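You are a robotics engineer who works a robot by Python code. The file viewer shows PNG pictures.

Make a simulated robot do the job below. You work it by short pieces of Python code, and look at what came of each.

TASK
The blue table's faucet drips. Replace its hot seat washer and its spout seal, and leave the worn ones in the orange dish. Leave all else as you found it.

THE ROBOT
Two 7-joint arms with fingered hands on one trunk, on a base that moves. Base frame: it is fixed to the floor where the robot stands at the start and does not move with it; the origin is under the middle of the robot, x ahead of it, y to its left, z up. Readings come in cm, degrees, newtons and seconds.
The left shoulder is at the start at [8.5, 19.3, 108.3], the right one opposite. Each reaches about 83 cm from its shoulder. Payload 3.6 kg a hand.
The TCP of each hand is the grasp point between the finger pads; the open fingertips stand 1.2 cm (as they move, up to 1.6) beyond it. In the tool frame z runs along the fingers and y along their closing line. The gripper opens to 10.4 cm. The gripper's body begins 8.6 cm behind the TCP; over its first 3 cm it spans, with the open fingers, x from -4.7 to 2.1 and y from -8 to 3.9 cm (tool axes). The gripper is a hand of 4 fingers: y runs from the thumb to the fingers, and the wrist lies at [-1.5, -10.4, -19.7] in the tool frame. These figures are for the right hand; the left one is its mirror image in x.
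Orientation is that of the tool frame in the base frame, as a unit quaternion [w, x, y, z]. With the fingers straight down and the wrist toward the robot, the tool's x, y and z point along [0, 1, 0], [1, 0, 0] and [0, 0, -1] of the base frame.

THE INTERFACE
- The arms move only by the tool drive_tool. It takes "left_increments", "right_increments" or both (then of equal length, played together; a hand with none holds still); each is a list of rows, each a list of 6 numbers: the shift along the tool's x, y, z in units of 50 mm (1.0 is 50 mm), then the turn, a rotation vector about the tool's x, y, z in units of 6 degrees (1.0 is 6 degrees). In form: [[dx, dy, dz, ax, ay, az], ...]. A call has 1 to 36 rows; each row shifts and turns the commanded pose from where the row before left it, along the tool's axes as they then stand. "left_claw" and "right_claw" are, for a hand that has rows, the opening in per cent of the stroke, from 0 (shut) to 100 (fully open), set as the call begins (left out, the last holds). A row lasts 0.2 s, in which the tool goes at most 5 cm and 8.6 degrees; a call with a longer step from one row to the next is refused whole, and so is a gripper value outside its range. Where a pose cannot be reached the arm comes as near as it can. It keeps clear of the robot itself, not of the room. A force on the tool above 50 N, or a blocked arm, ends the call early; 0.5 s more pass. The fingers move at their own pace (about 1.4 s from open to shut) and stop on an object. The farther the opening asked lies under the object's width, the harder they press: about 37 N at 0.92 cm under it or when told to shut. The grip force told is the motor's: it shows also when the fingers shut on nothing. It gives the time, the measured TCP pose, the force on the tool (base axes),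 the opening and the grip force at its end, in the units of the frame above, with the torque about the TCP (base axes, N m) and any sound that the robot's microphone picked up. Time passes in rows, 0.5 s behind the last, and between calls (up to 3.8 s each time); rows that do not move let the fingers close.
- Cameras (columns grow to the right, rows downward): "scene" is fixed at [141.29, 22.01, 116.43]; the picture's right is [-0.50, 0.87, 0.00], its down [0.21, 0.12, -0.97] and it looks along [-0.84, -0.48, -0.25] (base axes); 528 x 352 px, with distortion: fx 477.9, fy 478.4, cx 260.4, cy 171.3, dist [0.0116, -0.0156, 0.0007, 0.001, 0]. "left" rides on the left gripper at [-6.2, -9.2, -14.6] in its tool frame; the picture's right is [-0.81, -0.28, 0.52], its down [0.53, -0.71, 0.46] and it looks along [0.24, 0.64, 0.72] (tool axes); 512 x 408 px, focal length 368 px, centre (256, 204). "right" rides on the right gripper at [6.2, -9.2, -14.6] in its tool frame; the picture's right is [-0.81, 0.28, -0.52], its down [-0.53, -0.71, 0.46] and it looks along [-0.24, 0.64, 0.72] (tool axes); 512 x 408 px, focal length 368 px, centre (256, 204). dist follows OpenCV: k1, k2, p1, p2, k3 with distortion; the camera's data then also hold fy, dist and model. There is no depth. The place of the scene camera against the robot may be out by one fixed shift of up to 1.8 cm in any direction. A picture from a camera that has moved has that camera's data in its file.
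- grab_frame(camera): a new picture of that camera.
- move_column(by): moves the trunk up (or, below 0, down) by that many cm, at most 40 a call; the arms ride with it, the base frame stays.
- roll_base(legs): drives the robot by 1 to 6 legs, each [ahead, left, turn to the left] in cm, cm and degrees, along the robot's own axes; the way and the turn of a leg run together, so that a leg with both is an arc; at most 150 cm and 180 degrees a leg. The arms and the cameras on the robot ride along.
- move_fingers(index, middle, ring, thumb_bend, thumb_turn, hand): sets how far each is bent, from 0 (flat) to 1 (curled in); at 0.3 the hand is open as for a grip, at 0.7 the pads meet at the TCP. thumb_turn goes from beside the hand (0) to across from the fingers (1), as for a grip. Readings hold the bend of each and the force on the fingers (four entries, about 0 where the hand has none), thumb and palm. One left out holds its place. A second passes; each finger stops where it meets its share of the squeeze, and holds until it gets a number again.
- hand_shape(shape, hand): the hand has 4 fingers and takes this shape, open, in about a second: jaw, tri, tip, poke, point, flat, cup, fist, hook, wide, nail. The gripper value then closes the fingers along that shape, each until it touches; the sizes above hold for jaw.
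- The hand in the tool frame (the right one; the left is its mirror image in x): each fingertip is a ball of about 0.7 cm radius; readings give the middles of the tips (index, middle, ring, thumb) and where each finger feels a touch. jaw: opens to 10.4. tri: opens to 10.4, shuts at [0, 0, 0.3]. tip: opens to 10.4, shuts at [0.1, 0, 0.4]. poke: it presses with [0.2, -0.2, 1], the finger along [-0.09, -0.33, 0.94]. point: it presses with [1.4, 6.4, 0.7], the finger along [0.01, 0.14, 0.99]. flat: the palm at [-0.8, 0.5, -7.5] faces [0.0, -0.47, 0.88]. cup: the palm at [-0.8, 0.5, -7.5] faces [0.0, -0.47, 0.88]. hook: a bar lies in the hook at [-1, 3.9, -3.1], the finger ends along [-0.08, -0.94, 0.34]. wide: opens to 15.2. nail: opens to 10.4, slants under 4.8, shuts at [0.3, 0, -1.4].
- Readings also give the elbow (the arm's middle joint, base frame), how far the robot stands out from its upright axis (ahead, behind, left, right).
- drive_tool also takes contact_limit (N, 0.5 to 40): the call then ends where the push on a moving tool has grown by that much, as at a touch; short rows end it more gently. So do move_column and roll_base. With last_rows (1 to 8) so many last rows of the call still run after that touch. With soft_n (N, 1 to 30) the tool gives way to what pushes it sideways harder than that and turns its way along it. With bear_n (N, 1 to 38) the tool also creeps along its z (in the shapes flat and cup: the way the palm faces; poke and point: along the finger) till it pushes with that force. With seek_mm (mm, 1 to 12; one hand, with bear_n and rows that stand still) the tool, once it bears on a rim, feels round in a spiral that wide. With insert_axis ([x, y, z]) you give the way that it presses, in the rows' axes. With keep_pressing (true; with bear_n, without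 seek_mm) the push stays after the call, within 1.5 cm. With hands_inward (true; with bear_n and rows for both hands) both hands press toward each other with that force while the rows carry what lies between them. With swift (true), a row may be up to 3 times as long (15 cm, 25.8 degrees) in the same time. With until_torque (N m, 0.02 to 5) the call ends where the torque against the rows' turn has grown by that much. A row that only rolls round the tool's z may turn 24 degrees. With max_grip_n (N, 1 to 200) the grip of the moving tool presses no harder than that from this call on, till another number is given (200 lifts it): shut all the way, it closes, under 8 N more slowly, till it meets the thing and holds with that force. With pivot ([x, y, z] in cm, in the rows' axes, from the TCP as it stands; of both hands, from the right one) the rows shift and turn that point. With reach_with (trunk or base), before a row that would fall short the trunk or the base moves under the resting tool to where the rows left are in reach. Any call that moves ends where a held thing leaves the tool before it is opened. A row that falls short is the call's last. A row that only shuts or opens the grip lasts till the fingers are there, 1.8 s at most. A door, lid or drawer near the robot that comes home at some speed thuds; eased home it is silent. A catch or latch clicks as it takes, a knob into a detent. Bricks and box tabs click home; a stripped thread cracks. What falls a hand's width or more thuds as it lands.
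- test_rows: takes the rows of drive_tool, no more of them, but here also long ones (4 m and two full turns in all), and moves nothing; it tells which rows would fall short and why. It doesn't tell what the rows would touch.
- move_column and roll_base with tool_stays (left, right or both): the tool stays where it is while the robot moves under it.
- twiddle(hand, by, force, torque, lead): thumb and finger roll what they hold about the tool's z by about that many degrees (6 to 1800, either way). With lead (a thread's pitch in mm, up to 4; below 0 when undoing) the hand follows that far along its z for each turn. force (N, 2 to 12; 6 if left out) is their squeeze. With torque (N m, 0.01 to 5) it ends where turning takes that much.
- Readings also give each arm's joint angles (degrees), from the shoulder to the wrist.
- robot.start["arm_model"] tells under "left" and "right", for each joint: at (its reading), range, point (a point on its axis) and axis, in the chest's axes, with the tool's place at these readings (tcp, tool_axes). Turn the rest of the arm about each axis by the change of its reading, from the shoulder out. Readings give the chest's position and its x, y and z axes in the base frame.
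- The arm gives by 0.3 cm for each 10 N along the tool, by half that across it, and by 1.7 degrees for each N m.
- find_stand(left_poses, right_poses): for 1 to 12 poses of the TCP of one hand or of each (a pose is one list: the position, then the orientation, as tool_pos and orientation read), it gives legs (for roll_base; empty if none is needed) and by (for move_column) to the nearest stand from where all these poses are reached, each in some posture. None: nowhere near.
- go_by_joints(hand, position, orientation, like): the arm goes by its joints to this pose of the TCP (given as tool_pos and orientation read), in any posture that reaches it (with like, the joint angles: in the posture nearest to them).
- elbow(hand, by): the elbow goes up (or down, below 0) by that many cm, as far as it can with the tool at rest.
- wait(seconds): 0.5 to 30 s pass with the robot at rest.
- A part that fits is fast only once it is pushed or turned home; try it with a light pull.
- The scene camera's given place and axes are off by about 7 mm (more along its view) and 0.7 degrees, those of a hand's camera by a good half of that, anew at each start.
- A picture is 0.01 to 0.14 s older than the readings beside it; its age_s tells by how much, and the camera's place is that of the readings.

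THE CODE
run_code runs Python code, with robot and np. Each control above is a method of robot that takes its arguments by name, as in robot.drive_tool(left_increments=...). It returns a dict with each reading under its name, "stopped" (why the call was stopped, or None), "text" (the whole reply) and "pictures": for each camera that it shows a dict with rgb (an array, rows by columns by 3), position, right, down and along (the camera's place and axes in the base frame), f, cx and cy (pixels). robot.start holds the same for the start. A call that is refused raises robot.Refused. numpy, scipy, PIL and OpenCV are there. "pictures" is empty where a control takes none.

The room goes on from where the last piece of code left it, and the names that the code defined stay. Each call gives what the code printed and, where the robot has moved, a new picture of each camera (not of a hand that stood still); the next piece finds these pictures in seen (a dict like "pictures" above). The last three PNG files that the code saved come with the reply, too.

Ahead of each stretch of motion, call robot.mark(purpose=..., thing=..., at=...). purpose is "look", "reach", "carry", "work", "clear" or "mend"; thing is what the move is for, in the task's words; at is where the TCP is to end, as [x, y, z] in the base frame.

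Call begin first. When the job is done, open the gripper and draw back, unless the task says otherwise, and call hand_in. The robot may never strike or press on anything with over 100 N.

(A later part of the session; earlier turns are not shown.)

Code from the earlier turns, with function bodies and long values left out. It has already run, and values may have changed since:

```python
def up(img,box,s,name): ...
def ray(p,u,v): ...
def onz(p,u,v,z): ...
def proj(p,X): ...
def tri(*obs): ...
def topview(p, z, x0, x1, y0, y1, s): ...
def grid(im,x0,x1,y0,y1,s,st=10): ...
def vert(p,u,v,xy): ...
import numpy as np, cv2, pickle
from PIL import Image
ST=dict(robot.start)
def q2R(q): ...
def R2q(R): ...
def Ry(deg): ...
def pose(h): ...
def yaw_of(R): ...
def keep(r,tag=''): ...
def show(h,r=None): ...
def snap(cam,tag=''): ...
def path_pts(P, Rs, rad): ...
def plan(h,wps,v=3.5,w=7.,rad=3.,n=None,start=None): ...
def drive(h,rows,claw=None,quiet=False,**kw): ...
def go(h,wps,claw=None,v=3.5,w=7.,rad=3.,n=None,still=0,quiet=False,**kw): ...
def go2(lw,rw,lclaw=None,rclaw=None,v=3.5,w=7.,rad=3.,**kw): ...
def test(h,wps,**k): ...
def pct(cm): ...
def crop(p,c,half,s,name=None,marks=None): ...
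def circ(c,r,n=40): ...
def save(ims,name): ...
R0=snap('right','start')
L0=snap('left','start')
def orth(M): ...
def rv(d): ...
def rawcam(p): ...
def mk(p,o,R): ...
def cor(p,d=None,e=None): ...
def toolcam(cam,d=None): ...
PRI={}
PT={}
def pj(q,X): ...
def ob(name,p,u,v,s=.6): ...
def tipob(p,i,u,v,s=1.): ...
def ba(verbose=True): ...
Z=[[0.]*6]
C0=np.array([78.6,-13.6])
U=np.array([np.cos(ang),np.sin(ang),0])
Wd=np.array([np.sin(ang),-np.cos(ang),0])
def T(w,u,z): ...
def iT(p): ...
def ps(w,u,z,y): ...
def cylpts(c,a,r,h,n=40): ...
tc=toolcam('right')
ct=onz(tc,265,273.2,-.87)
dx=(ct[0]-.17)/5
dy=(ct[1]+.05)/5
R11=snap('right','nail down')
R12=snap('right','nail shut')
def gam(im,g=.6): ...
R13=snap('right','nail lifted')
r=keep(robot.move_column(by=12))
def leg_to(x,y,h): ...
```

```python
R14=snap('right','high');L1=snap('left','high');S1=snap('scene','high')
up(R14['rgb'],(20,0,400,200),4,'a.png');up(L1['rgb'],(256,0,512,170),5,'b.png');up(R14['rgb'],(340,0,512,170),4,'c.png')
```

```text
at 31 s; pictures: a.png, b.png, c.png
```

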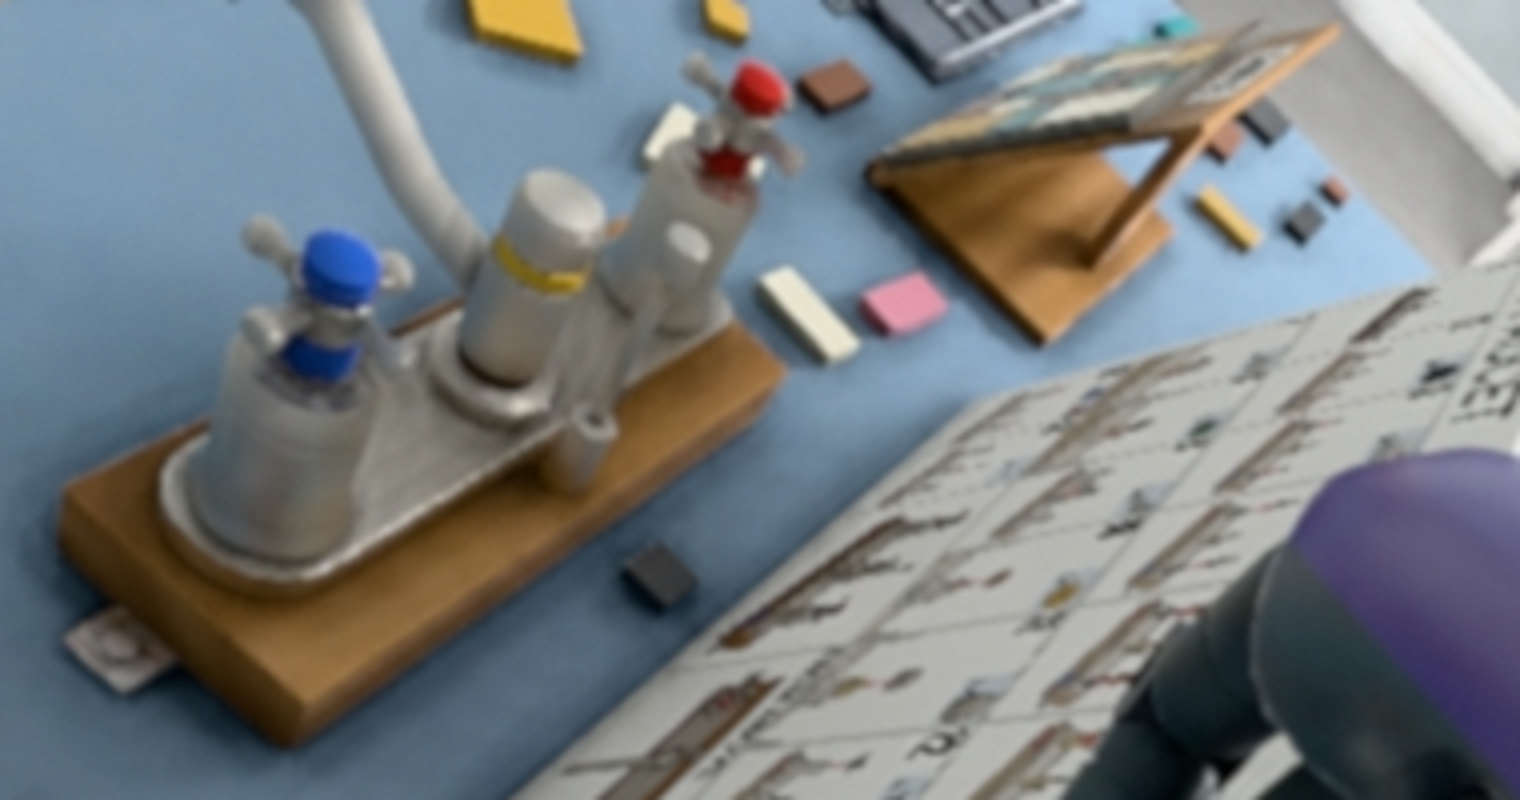

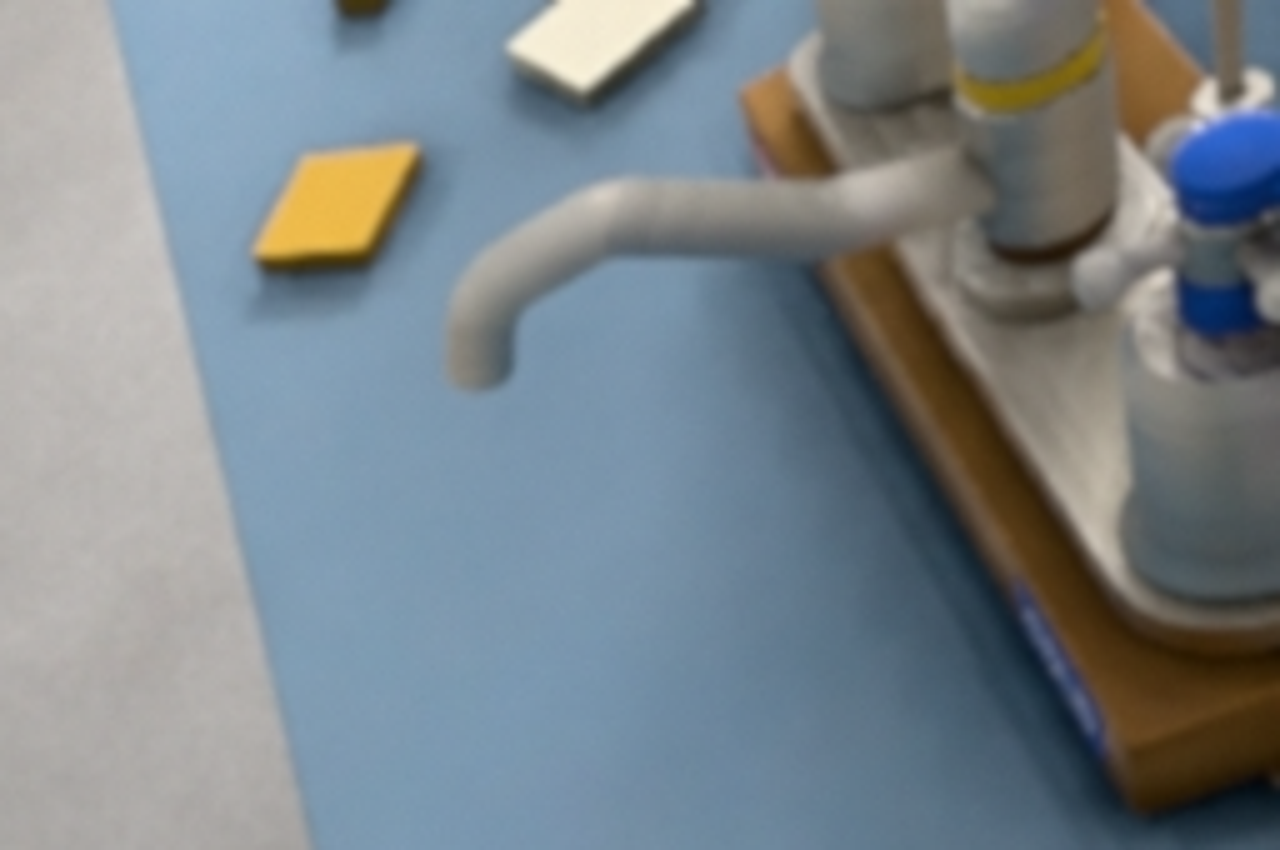

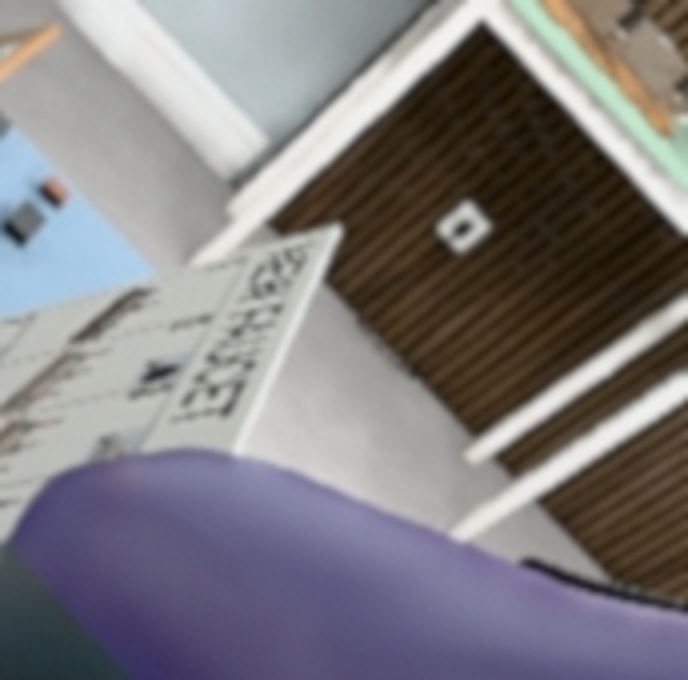

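```python
B=(35,195,-85,35,6)
ims=[grid(topview(cor(p),82.05,*B),*B) for p in (L1,R14)]
save(ims,'a.png')
q=cor(R14)
for n,(u,v) in dict(leg1=(390,66),leg2=(457,115),leg3=(453,134)).items(): print(n,onz(q,u,v,0))
print(onz(q,461,3,78),onz(q,511,50,78))
```

```text
leg1 [ 394.47 -139.18    0.  ]
leg2 [ 412.74 -234.95    0.  ]
leg3 [ 367.81 -223.98    0.  ]
[ 353.53 -127.88   78.  ] [ 359.16 -185.02   78.  ]
at 31 s; pictures: a.png
```

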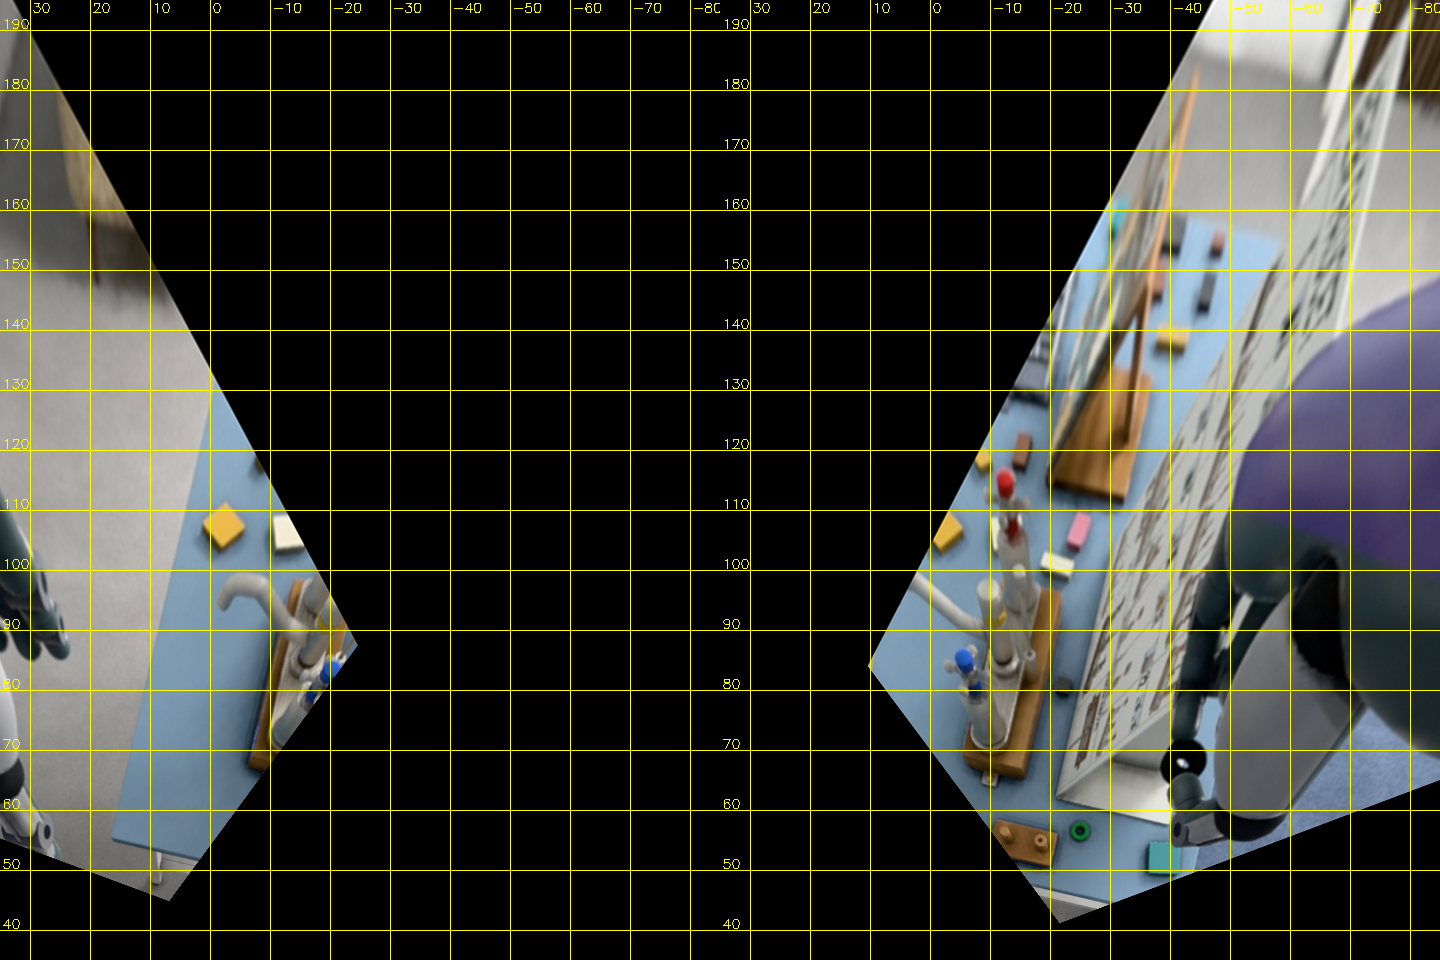

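```python
LEG=np.array(leg_to(*T(-68,0,0)[:2],-103))
robot.mark(purpose='carry',thing='new seat washer',at=[float(x) for x in T(-20,-29,111)])
r=keep(robot.roll_base(legs=[list(map(float,LEG*.55))]));show('right',r);print(ST['robot x, y, heading'])
R15=snap('right','arc');L2=snap('left','arc')
```

```text
[right] t=37.4 pos [ 42.17  -3.87 110.98] yaw -56.6 tilt [0.1 0. ] F [-0.5, -0.2, 0.1] T [0.01, 0.0, -0.02] gap 1.68 grip 5.3 stopped: None
    tips [[0.31, 1.49, -1.38], [-0.79, -0.23, -5.75], [-2.48, -0.51, -6.39], [0.28, -1.69, -1.56]] ff [5.5, 0.0, 0.0, 0.0, 5.5, 0.0] q [11.0, 122.8, 17.8, 120.4, 90.0, -47.7, 50.1]
     right_touch: [[0.21, 0.95, -1.25], -, -, [0.19, -1.1, -1.23]] | cut short: leg 1
[39.94, 52.45, -56.9]
at 37 s; pictures: scene, right, left
```

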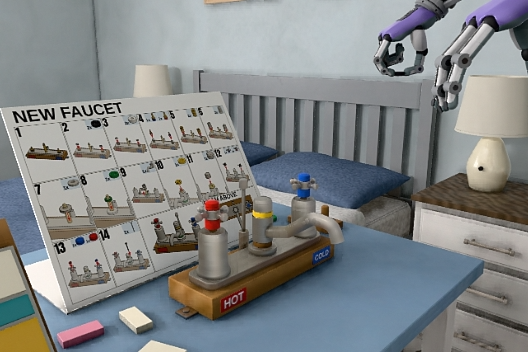

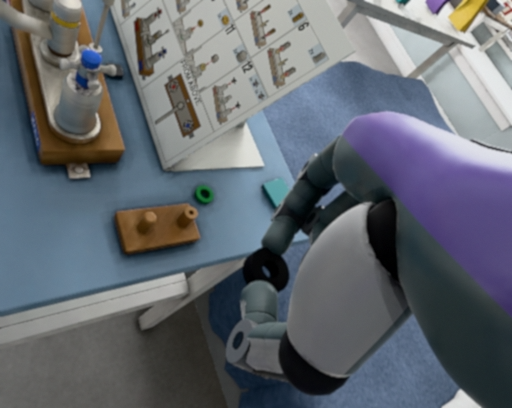

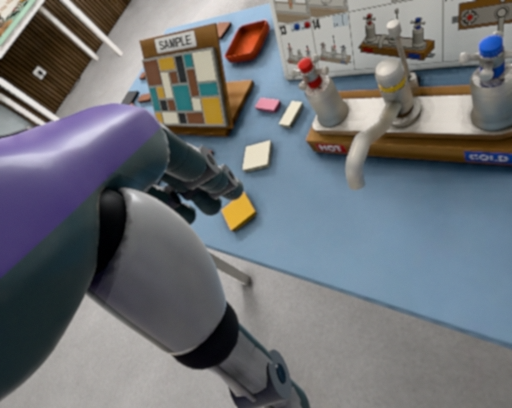

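```python
print(r['text'][-420:])
up(L2['rgb'],(120,0,400,200),5,'a.png')
q=cor(L2)
for n,(u,v,z) in dict(dish=(248,40,84),d1=(226,57,84.5),d2=(238,28,84.5),d3=(266,20,84.5),d4=(256,56,84.5),sampleL=(160,131,82.05),sampleR=(231,135,82.05),sampleB=(253,82,82.05),sheet=(287,80,82.05)).items(): print(n,iT(onz(q,u,v,z)))
def topT(p,z,w0,w1,u0,u1,s,st=10):
    H=int((w1-w0)*s);W=int((u1-u0)*s)
    ws=w1-(np.arange(H)+.5)/s; us=u1-(np.arange(W)+.5)/s
    X=np.array([*C0,z])+np.repeat(ws,W)[:,None]*Wd+np.tile(us,H)[:,None]*U
    c=X-p['position']; dep=c@p['along']
    uv=np.stack([p['cx']+p['f']*(c@p['right'])/dep,p['cy']+p.get('fy',p['f'])*(c@p['down'])/dep],1);uv[dep<1]=-10
    m=uv.reshape(H,W,2).astype(np.float32)
    return grid(cv2.remap(p['rgb'],m[...,0],m[...,1],cv2.INTER_CUBIC),w0,w1,u0,u1,s,st)
Image.fromarray(topT(q,82.05,-30,45,-35,85,9)).save('b.png')
```

```text
[[0.21, 0.95, -1.25], -, -, [0.19, -1.1, -1.23]]
right_joint angles: [11.0, 122.8, 17.8, 120.4, 90.0, -47.7, 50.1]
right_elbow: [9.75, 16.31, 136.77]
trunk travel left (down, up): [-43.3, 10.3]
robot x, y, heading: [39.94, 52.45, -56.9]
stands out: [59.7, 26.0, 41.5, 52.9]
chest position: [42.43, 48.53, 121.08]
chest axes: [[0.4969, -0.7569, -0.4245], [0.8359, 0.5488, 0.0], [0.233, -0.3548, 0.9054]]
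cut short: leg 1
dish [22.14 42.49 84.  ]
d1 [17.22 46.08 84.5 ]
d2 [26.19 47.45 84.5 ]
d3 [26.89 39.39 84.5 ]
d4 [16.22 36.7  84.5 ]
sampleL [-1.51 59.14 82.05]
sampleR [-1.78 35.4  82.05]
sampleB [11.55 36.74 82.05]
sheet [11.36 27.92 82.05]
at 37 s; pictures: a.png, b.png
```

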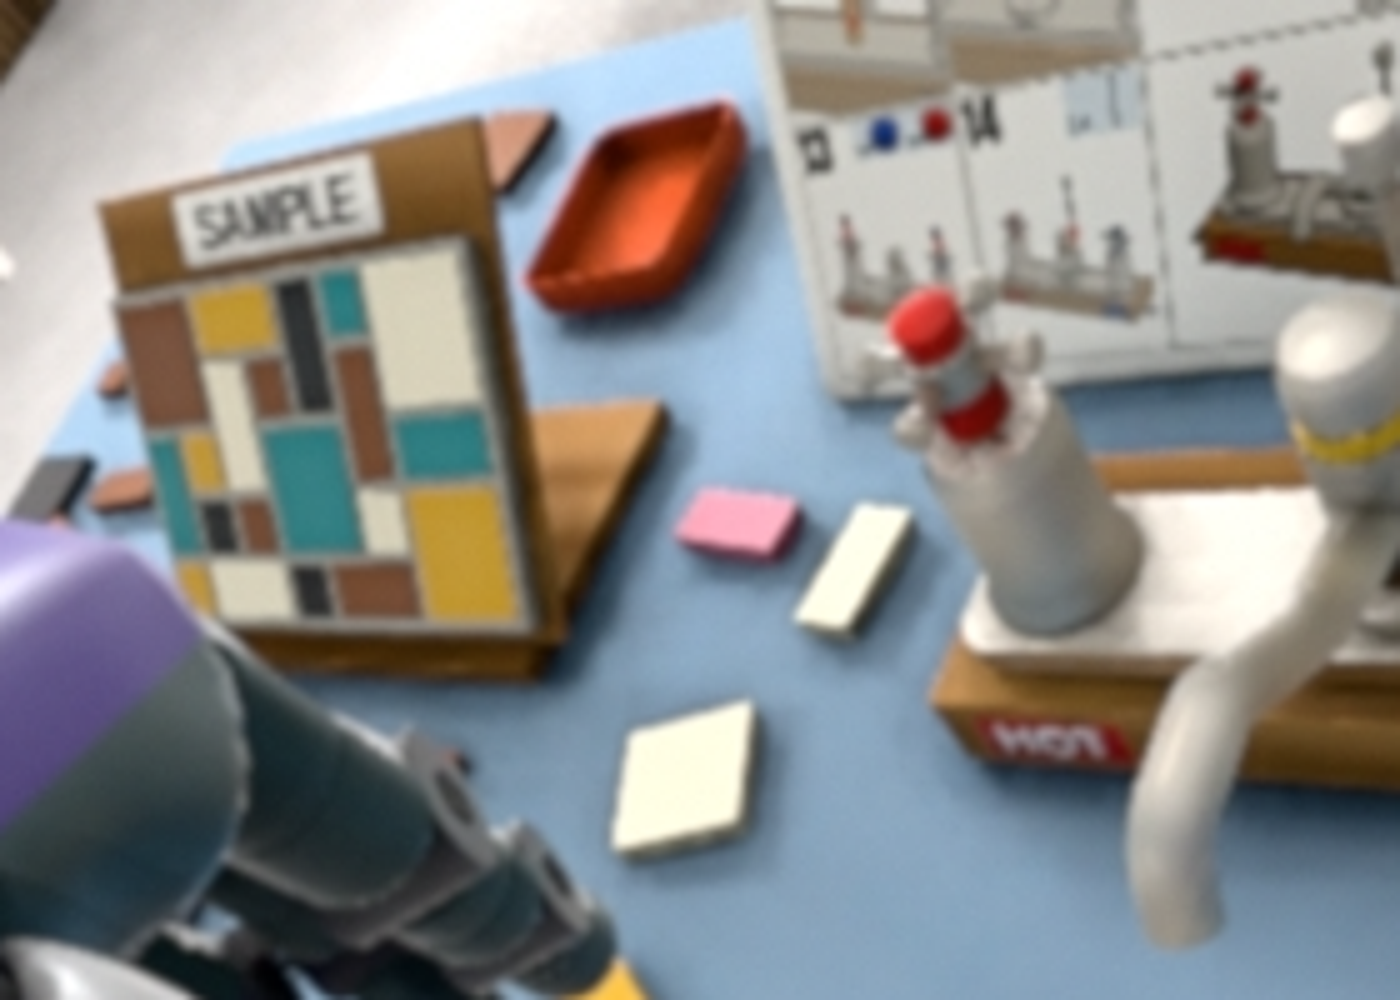

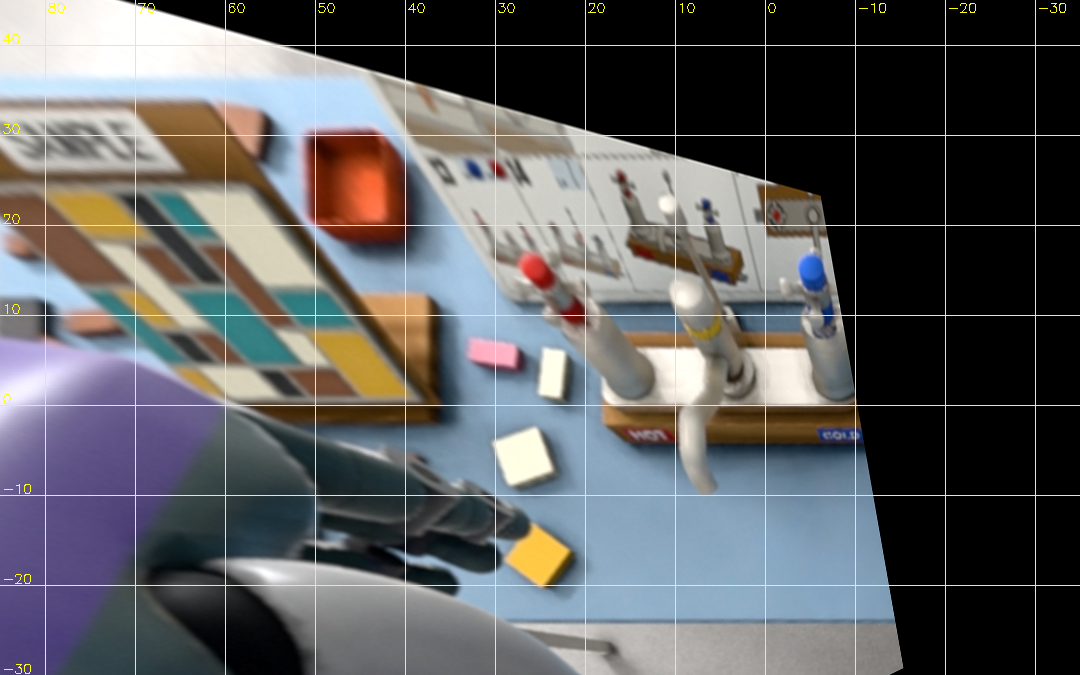

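```python
def ony(p,u,v,y):
    o,d=ray(p,u,v);return o+d*(y-o[1])/d[1]
print('knee',ony(S1,400,215,-9),ony(S1,462,222,7),ony(S1,393,232,-9),'waist',ony(S1,455,166,0))
# sample panel top right corner: on plane u=35.5
def onu(p,uu,vv,u):
    o,d=ray(p,uu,vv);t=(u-iT(o)[1])/(d@U);return o+t*d
print('sample top',iT(onu(cor(L2),216,24,35.5)),iT(tri((cor(L2),216,24),(cor(R14),354.5,7.5))[0]), iT(tri((cor(L2),216,24),(cor(R14),320,33))[0]),tri((cor(L2),216,24),(cor(R14),320,33))[1])
print('sheet top',iT(tri((cor(R15),356,52),(cor(S1),220,91.5))[0]),iT(tri((cor(R14),424,57),(cor(S1),0,108))[0]))
print('seal now',onz(cor(R15),204.5,193.5,82.69),PT['seal'],onz(cor(R15),190,212,86.35),PT['peghole'])
```

```text
knee [ 5.03 -9.   69.38] [-3.77  7.   67.35] [12.02 -9.   66.43] waist [-31.5    0.    77.67]
sample top [11.69 35.5  96.59] [ 11.44  35.12 100.52] [10.65 34.22 97.16] [0.13, 0.13]
sheet top [ 26.13 -14.99 108.26] [ 26.2   27.92 108.32]
seal now [ 56.23 -25.03  82.69] [ 56.23 -25.13  82.69] [ 53.38 -18.76  86.35] [ 53.31 -18.94  86.35]
at 37 s; pictures: none, as the robot has not moved
```

```python
robot.mark(purpose='carry',thing='new seat washer',at=[float(x) for x in T(-7,-20,111)])
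r=keep(robot.roll_base(legs=[leg_to(*T(-55,9,0)[:2],-103)]));show('right',r);show('left',r);print(ST['robot x, y, heading'],iT([*ST['robot x, y, heading'][:2],0]))
R16=snap('right','stand');L3=snap('left','stand');S2=snap('scene','stand')
print(iT(pose('left')[0]),iT(pose('right')[0]))
```

```text
[right] t=43.0 pos [ 61.73  -2.35 110.98] yaw -102.0 tilt [0.1 0.1] F [-0.2, -0.3, -0.7] T [-0.01, 0.0, 0.02] gap 1.64 grip 4.9 stopped: None
    tips [[0.31, 1.49, -1.38], [-0.79, -0.23, -5.75], [-2.48, -0.51, -6.39], [0.25, -1.72, -1.44]] ff [4.2, 0.0, 0.0, 0.1, 4.2, 0.0] q [11.0, 122.8, 17.8, 120.4, 90.0, -47.7, 50.1]
     right_touch: [[0.14, 0.99, -1.17], -, -, [0.24, -1.11, -1.35]]
[left] t=43.0 pos [102.69 -15.35 111.02] yaw -102.2 tilt [-0.1  0. ] F [-0.2, 1.9, -0.8] T [-0.02, 0.01, 0.01] gap 10.37 grip 0.1 stopped: None
    tips [[-0.58, 5.82, 0.34], [1.09, 5.99, 0.43], [2.79, 6.02, -0.01], [0.04, -5.88, 0.26]] ff [0.0, 0.1, 0.0, 0.1, 0.1, 0.0] q [90.3, 31.3, -35.9, 115.1, 45.6, -114.9, 48.2]
     right_touch: [[0.14, 0.99, -1.17], -, -, [0.24, -1.11, -1.35]]
[100.02, 38.28, -102.0] [-55.37   9.2    0.  ]
[ -3.71  23.87 111.02] [ -7.17 -18.97 110.98]
at 43 s; pictures: scene, right, left
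```

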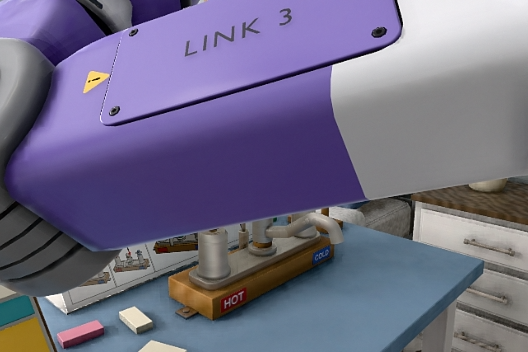

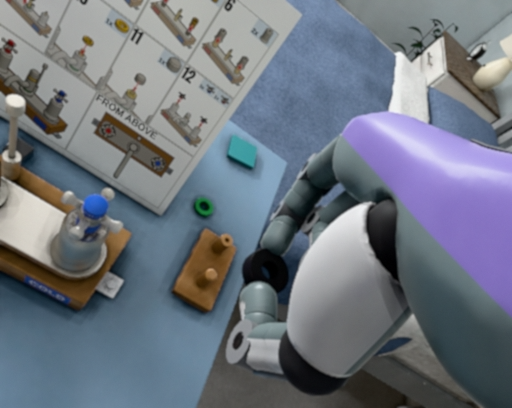

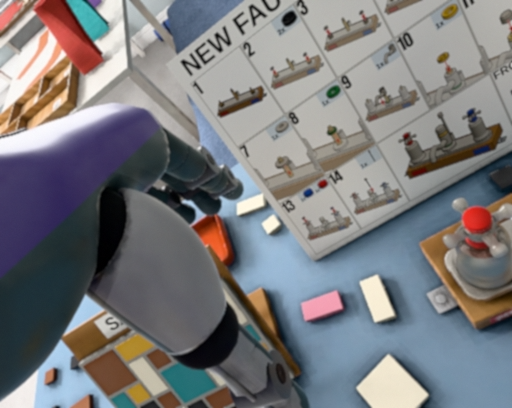

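```python
def sheetview(p,s=38):
    a=T(11.3,27.9,82.1);b=T(26.2,27.9,108.3);Ls=np.linalg.norm(b-a);vv=(b-a)/Ls
    H=int(Ls*s);W=int(43*s)
    X=b-np.repeat((np.arange(H)+.5)/s,W)[:,None]*vv-np.tile((np.arange(W)+.5)/s,H)[:,None]*U
    c=X-p['position']; dep=c@p['along']
    uv=np.stack([p['cx']+p['f']*(c@p['right'])/dep,p['cy']+p['f']*(c@p['down'])/dep],1);uv[dep<1]=-10
    m=uv.reshape(H,W,2).astype(np.float32)
    return cv2.remap(p['rgb'],m[...,0],m[...,1],cv2.INTER_LANCZOS4)
Image.fromarray(sheetview(cor(L3))).save('a.png');Image.fromarray(sheetview(cor(R16))).save('b.png')
```

```text
at 43 s; pictures: a.png, b.png
```

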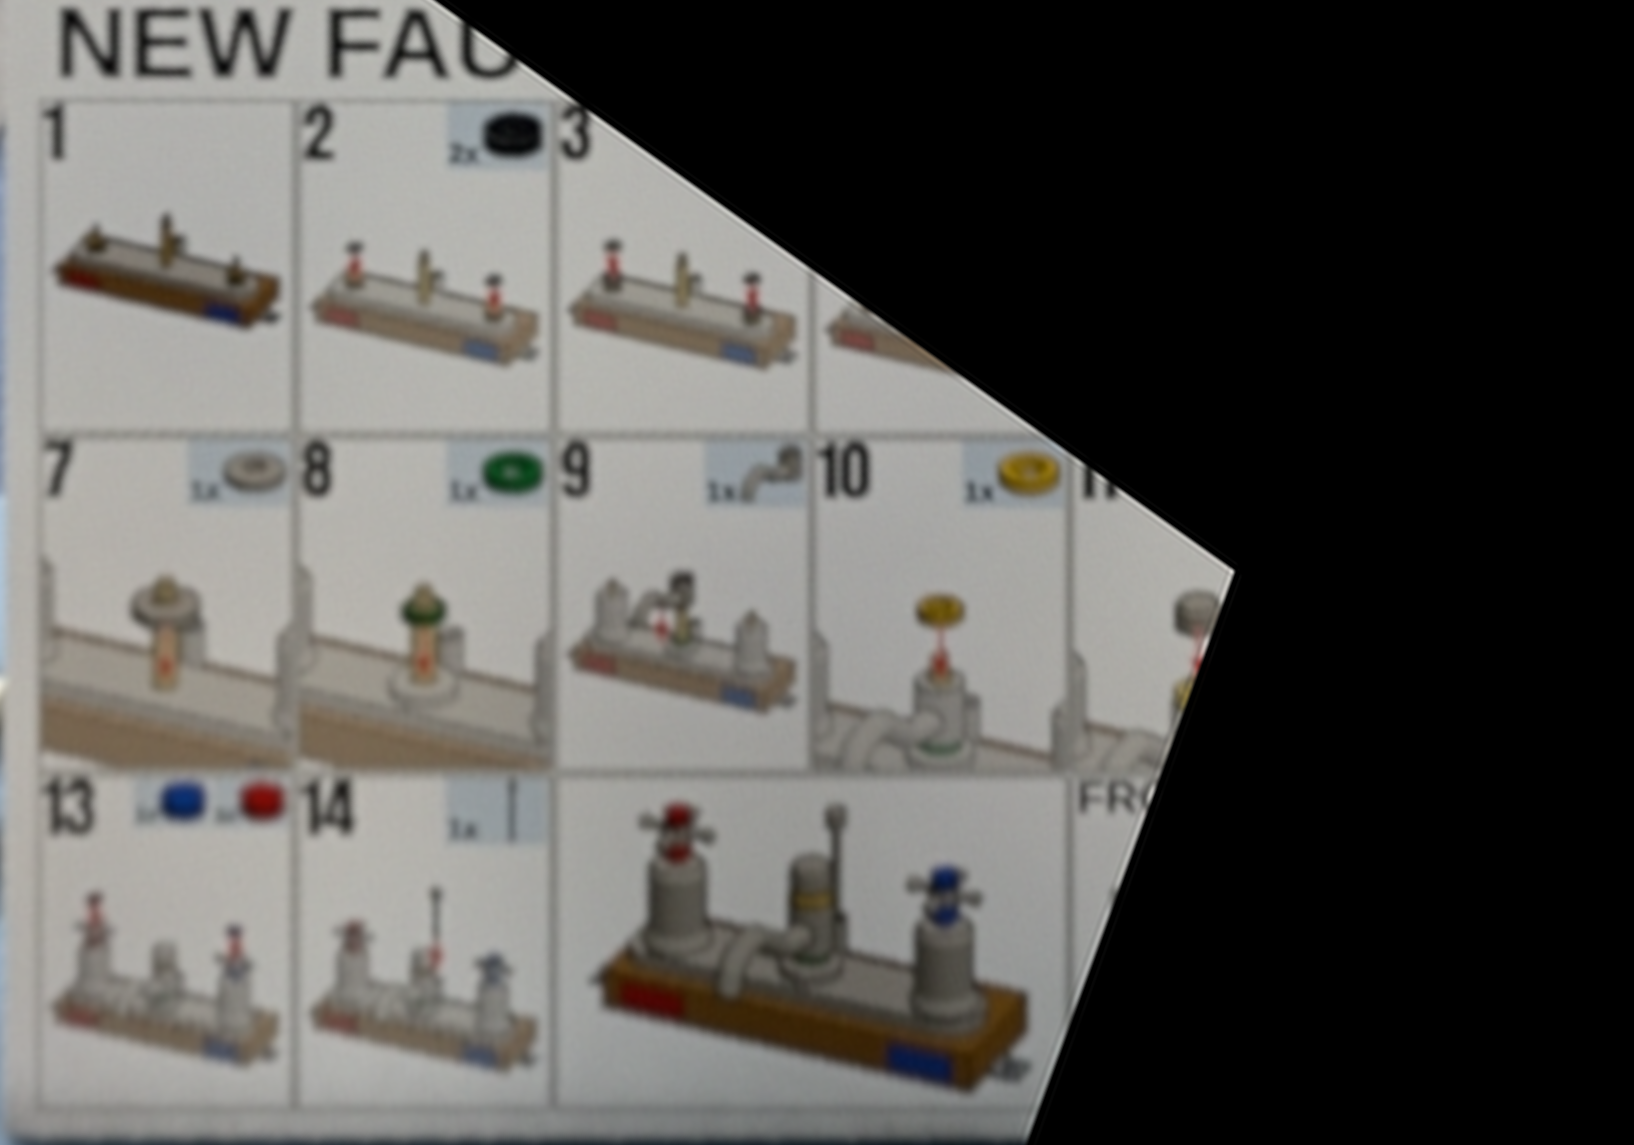

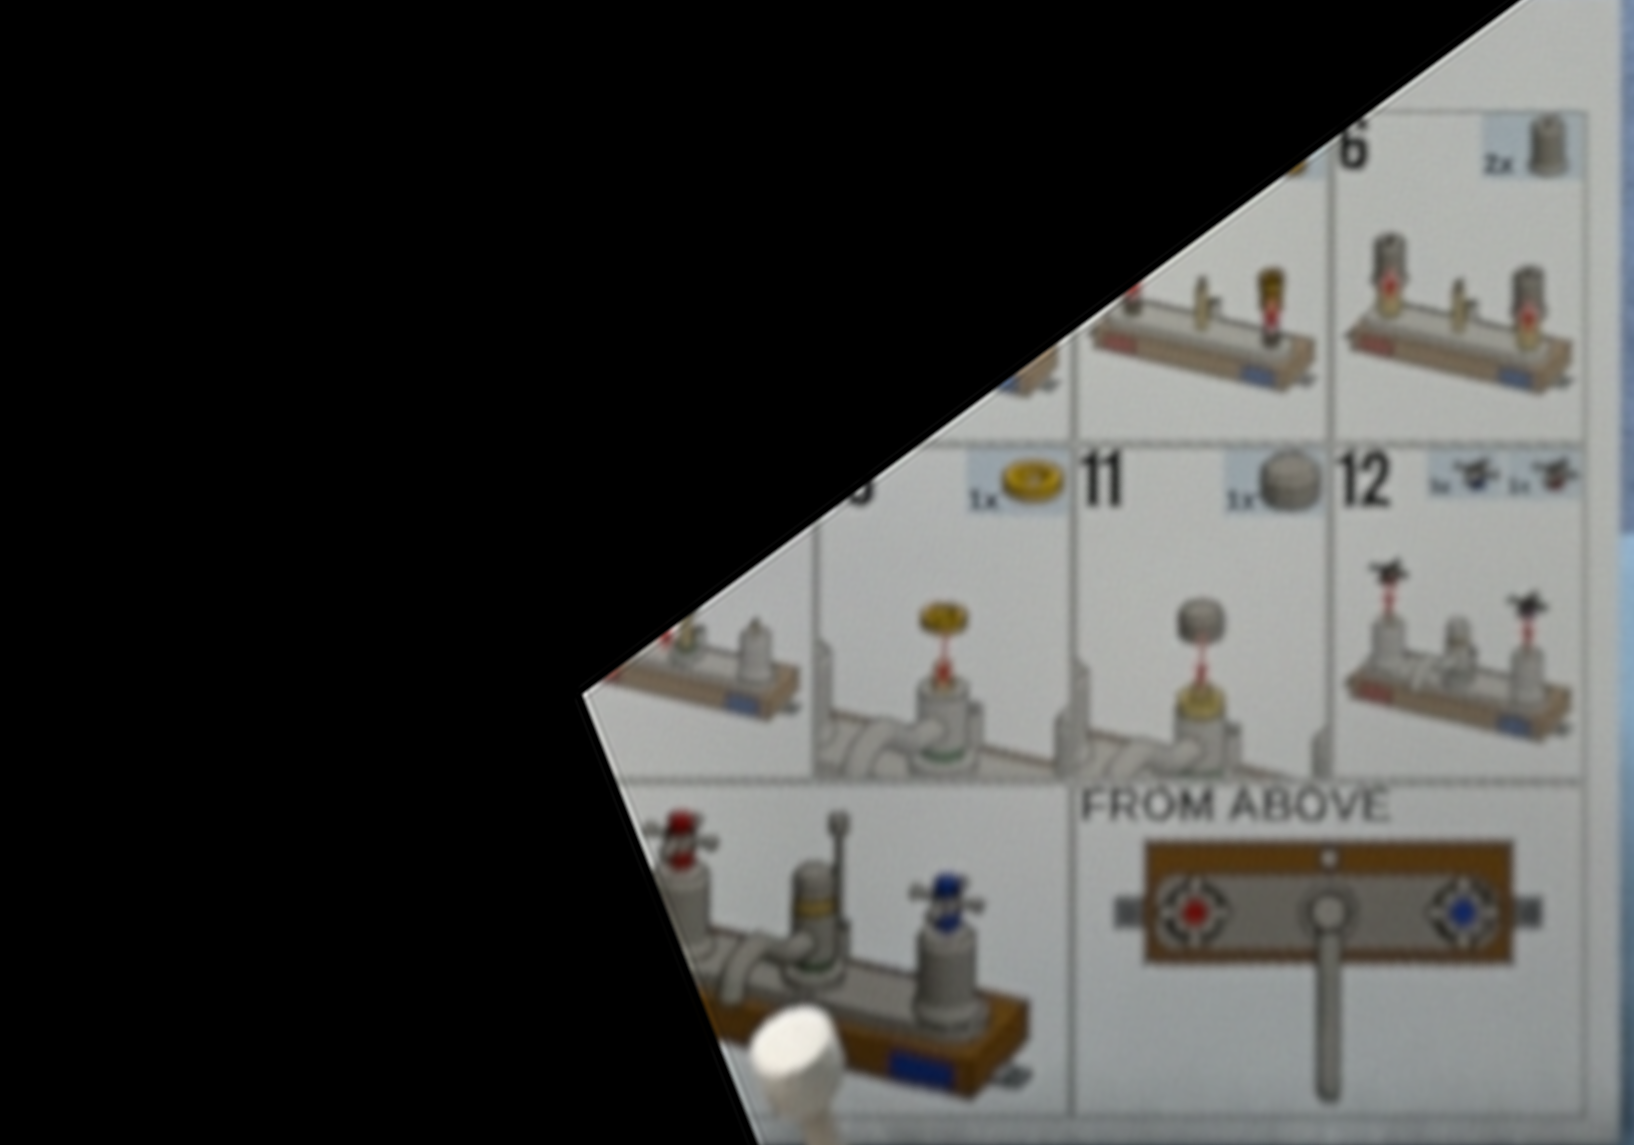

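```python
def tiles(lst,half,s,name,cols=5):
    ims=[]
    for it in lst:
        p,c=it[:2];im=crop(p,c,half,s,marks=it[2] if len(it)>2 else None);cv2.putText(im,f"{p['id']}{p['cam'][0]}",(im.shape[1]-50,im.shape[0]-8),0,.6,(0,255,255),2);ims.append(im)
    while len(ims)%cols and len(ims)>cols: ims.append(np.zeros_like(ims[0]))
    Image.fromarray(np.vstack([np.hstack(ims[i:i+cols]) for i in range(0,len(ims),cols)])).save(name)
tiles([(L3,(477,221)),(L2,(305,65)),(R14,(209,22)),(S1,(212,205)),(R16,(95,206)),(R15,(91,59)),(R14,(105,66)),(L1,(500,32)),(L2,(491,45)),(S1,(303,178))],18,9,'a.png')
tiles([(R16,(111,286)),(R15,(80,172)),(R14,(48,161)),(R0,(61,66)),(L3,(441,298)),(S1,(186,311)),(R16,(204,205)),(R15,(204,193)),(R16,(225,241)),(R15,(190,212))],14,11,'b.png')
tiles([(L3,(232,190)),(L3,(208,204)),(L3,(186,213)),(L0,(232,190)),(L0,(208,204))],20,8,'c.png')
print(proj(toolcam('left'),L3['tips']))
```

```text
[[240.36 188.51]
 [218.61 202.13]
 [192.54 213.25]
 [300.32 400.39]]
at 43 s; pictures: a.png, b.png, c.png
```

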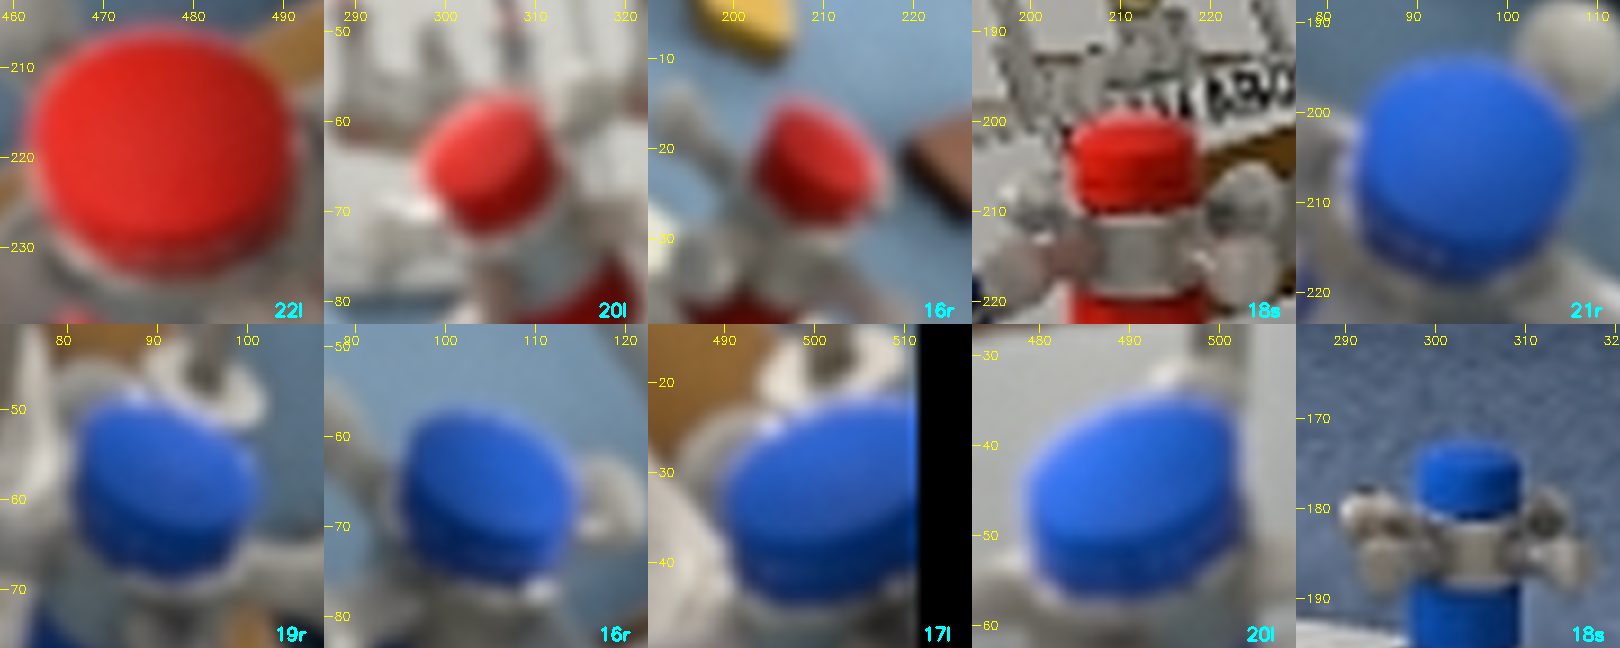

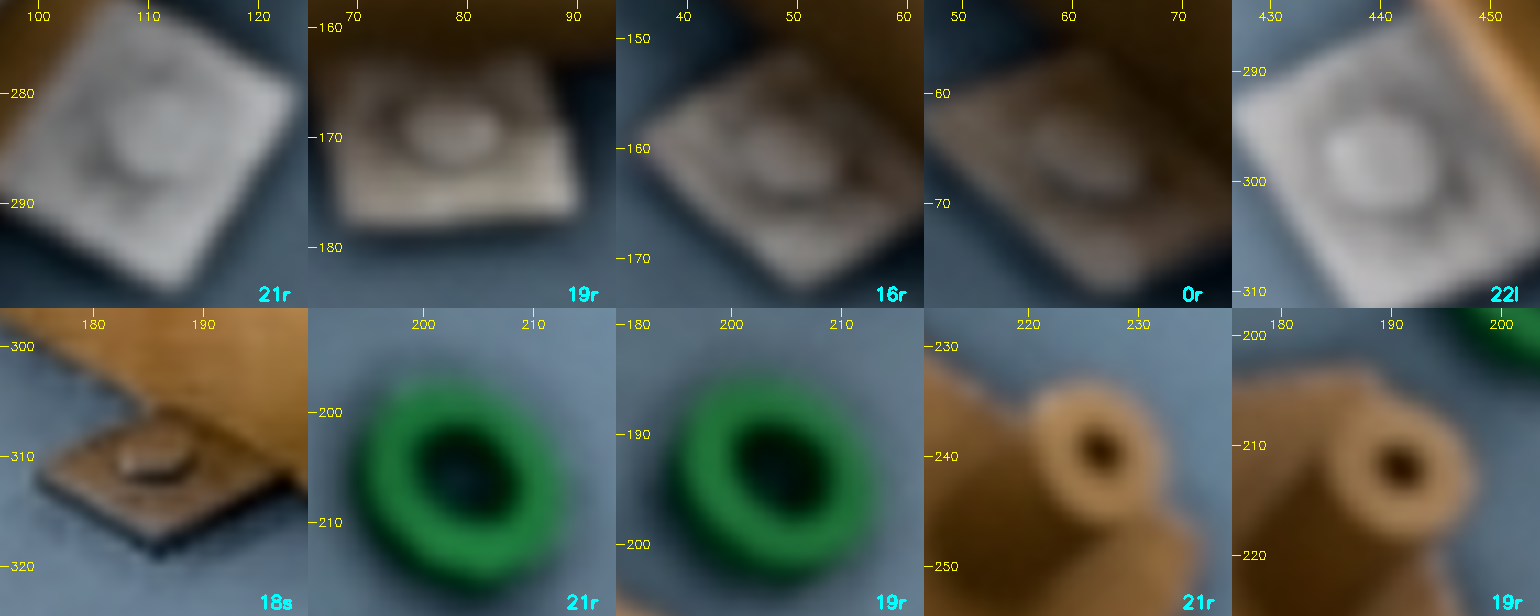

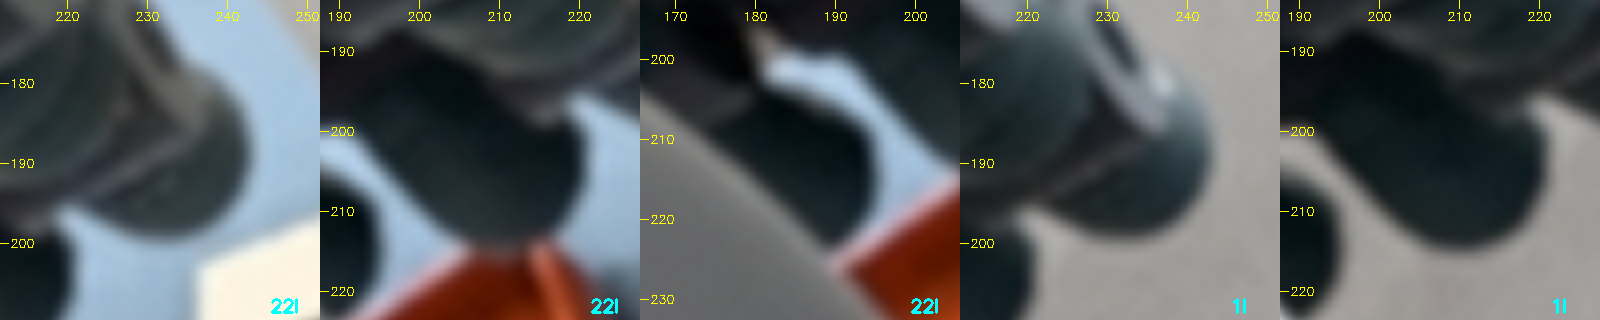

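```python
for p,u,v in [(L3,476.3,217.4),(L2,304.3,63),(R14,210.7,20.3),(S1,211.4,201.3)]: ob('red',p,u,v,.6)
for p,u,v in [(R16,95.6,204.4),(R15,91.7,56.2),(R14,105.3,64.3),(L1,503,29.3),(L2,490.3,42.7),(S1,303.7,174.3)]: ob('blue',p,u,v,.7)
for p,u,v in [(R16,111,283.3),(R15,78.7,169.7),(R14,49.3,161.3),(R0,62,66)]: ob('screwC',p,u,v,.6)
ob('screwH',L3,440.3,298);ob('screwH',S1,185.7,310)
ob('seal',R16,204.1,205.2,.4);ob('seal',R15,204.7,193.2,.4);ob('peghole',R16,226.6,239.4,.4);ob('peghole',R15,191,212,.4)
tipob(L3,0,232,188.7);tipob(L3,1,210.2,204.6);tipob(L3,2,185,214.5)
# sheet foot corners
ob('sheetL',L3,315.5,260.5,1);ob('sheetL',L2,287,80,1);ob('sheetL',S1,67.5,313,1)
PRI['same']=lambda P:[(P['red'][2]-P['blue'][2])/.03,(P['screwH'][2]-P['screwC'][2])/.03,*((P['red']+P['blue']-P['screwH']-P['screwC'])[:2]/.06)]
ba()
d=PT['red']-PT['blue'];print(np.linalg.norm(d),np.degrees(np.arctan2(d[1],d[0])),iT(PT['red']),iT(PT['blue']))
```

```text
right [-0.08 -0.33  0.02  0.03 -0.02 -0.53]
left [ 0.43 -0.14  0.13 -0.18  0.08  0.05]
scene [-0.55 -0.12  2.06  0.21  0.11 -0.01]
blue [ 69.76 -11.33  96.47] +- [0.06 0.06 0.1 ]
peghole [ 53.28 -18.94  86.3 ] +- [0.07 0.06 0.09]
red [ 89.58 -15.91  96.47] +- [0.08 0.08 0.1 ]
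screwC [ 64.83 -10.21  82.42] +- [0.08 0.07 0.12]
screwH [ 94.51 -17.05  82.42] +- [0.11 0.11 0.12]
seal [ 56.2  -25.13  82.66] +- [0.07 0.05 0.11]
sheetL [102.54 -30.61  82.04] +- [0.16 0.22 0.24]
sheetc [ 62.04 -21.29  81.76] +- [0.33 0.08 0.31]
washer [ 50.1  -31.16  82.87] +- [0.08 0.06 0.09]
big [] tips [-0.7 -0.6  1.6  0.1  0.6  0.4 -0.5  0.4 -0.5 -0.4  0.5  0.9  0.6 -1.3
 -0.4 -0. ]
20.333388874267573 -13.008477905708517 [-0.22 11.21 96.47] [-0.22 -9.12 96.47]
at 43 s; pictures: none, as the robot has not moved
```

```python
C0=((PT['red']+PT['blue'])/2)[:2];HOT=PT['red'][:2].copy();CEN=C0.copy();ZT=82.05
def prof(p,xy,z0,z1,hw=4,s=60):
    q=cor(p);d=np.array([*xy,0])-q['position'];d[2]=0;d/=np.linalg.norm(d);e=np.array([d[1],-d[0],0])
    H=int((z1-z0)*s);W=int(2*hw*s)
    zs=z1-(np.arange(H)+.5)/s;es=-hw+(np.arange(W)+.5)/s
    X=np.array([*xy,0])+np.repeat(zs,W)[:,None]*[0,0,1]+np.tile(es,H)[:,None]*e
    m=proj(q,X).reshape(H,W,2).astype(np.float32)
    im=cv2.remap(p['rgb'],m[...,0],m[...,1],cv2.INTER_CUBIC)
    for z in range(int(np.ceil(z0)),int(z1)+1):
        r=int((z1-z)*s);cv2.line(im,(0,r),(14,r),(255,255,0),1);cv2.putText(im,str(z),(16,r+4),0,.45,(255,255,0),1)
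        for k in range(-int(hw)+1,int(hw)): cv2.circle(im,(int((hw+k)*s),r),1,(0,255,255) if k else (255,0,255),-1)
    return im
save([prof(S1,HOT,83,99),prof(S1,CEN,83,99),prof(S1,PT['blue'][:2],83,99)],'a.png')
print('rod',iT(tri((cor(R16),15,102),(cor(L2),393,24),(cor(S1),243,180),(cor(R14),192,61))[0]))
print('spout tip',iT(tri((cor(L1),352,76),(cor(L2),355,187),(cor(S1),337,242))[0]))
print('board top corners',iT(tri((cor(R16),131,232),(cor(R14),94,176),(cor(R15),125,149))[0]),iT(tri((cor(L3),419,242),(cor(S1),168.5,277.5),(cor(R14),216,93))[0]))
```

```text
rod [ 4.07 -0.   96.78]
spout tip [-13.77   0.05  91.28]
board top corners [  5.4  -13.96  85.06] [ 5.41 13.9  84.91]
at 43 s; pictures: a.png
```

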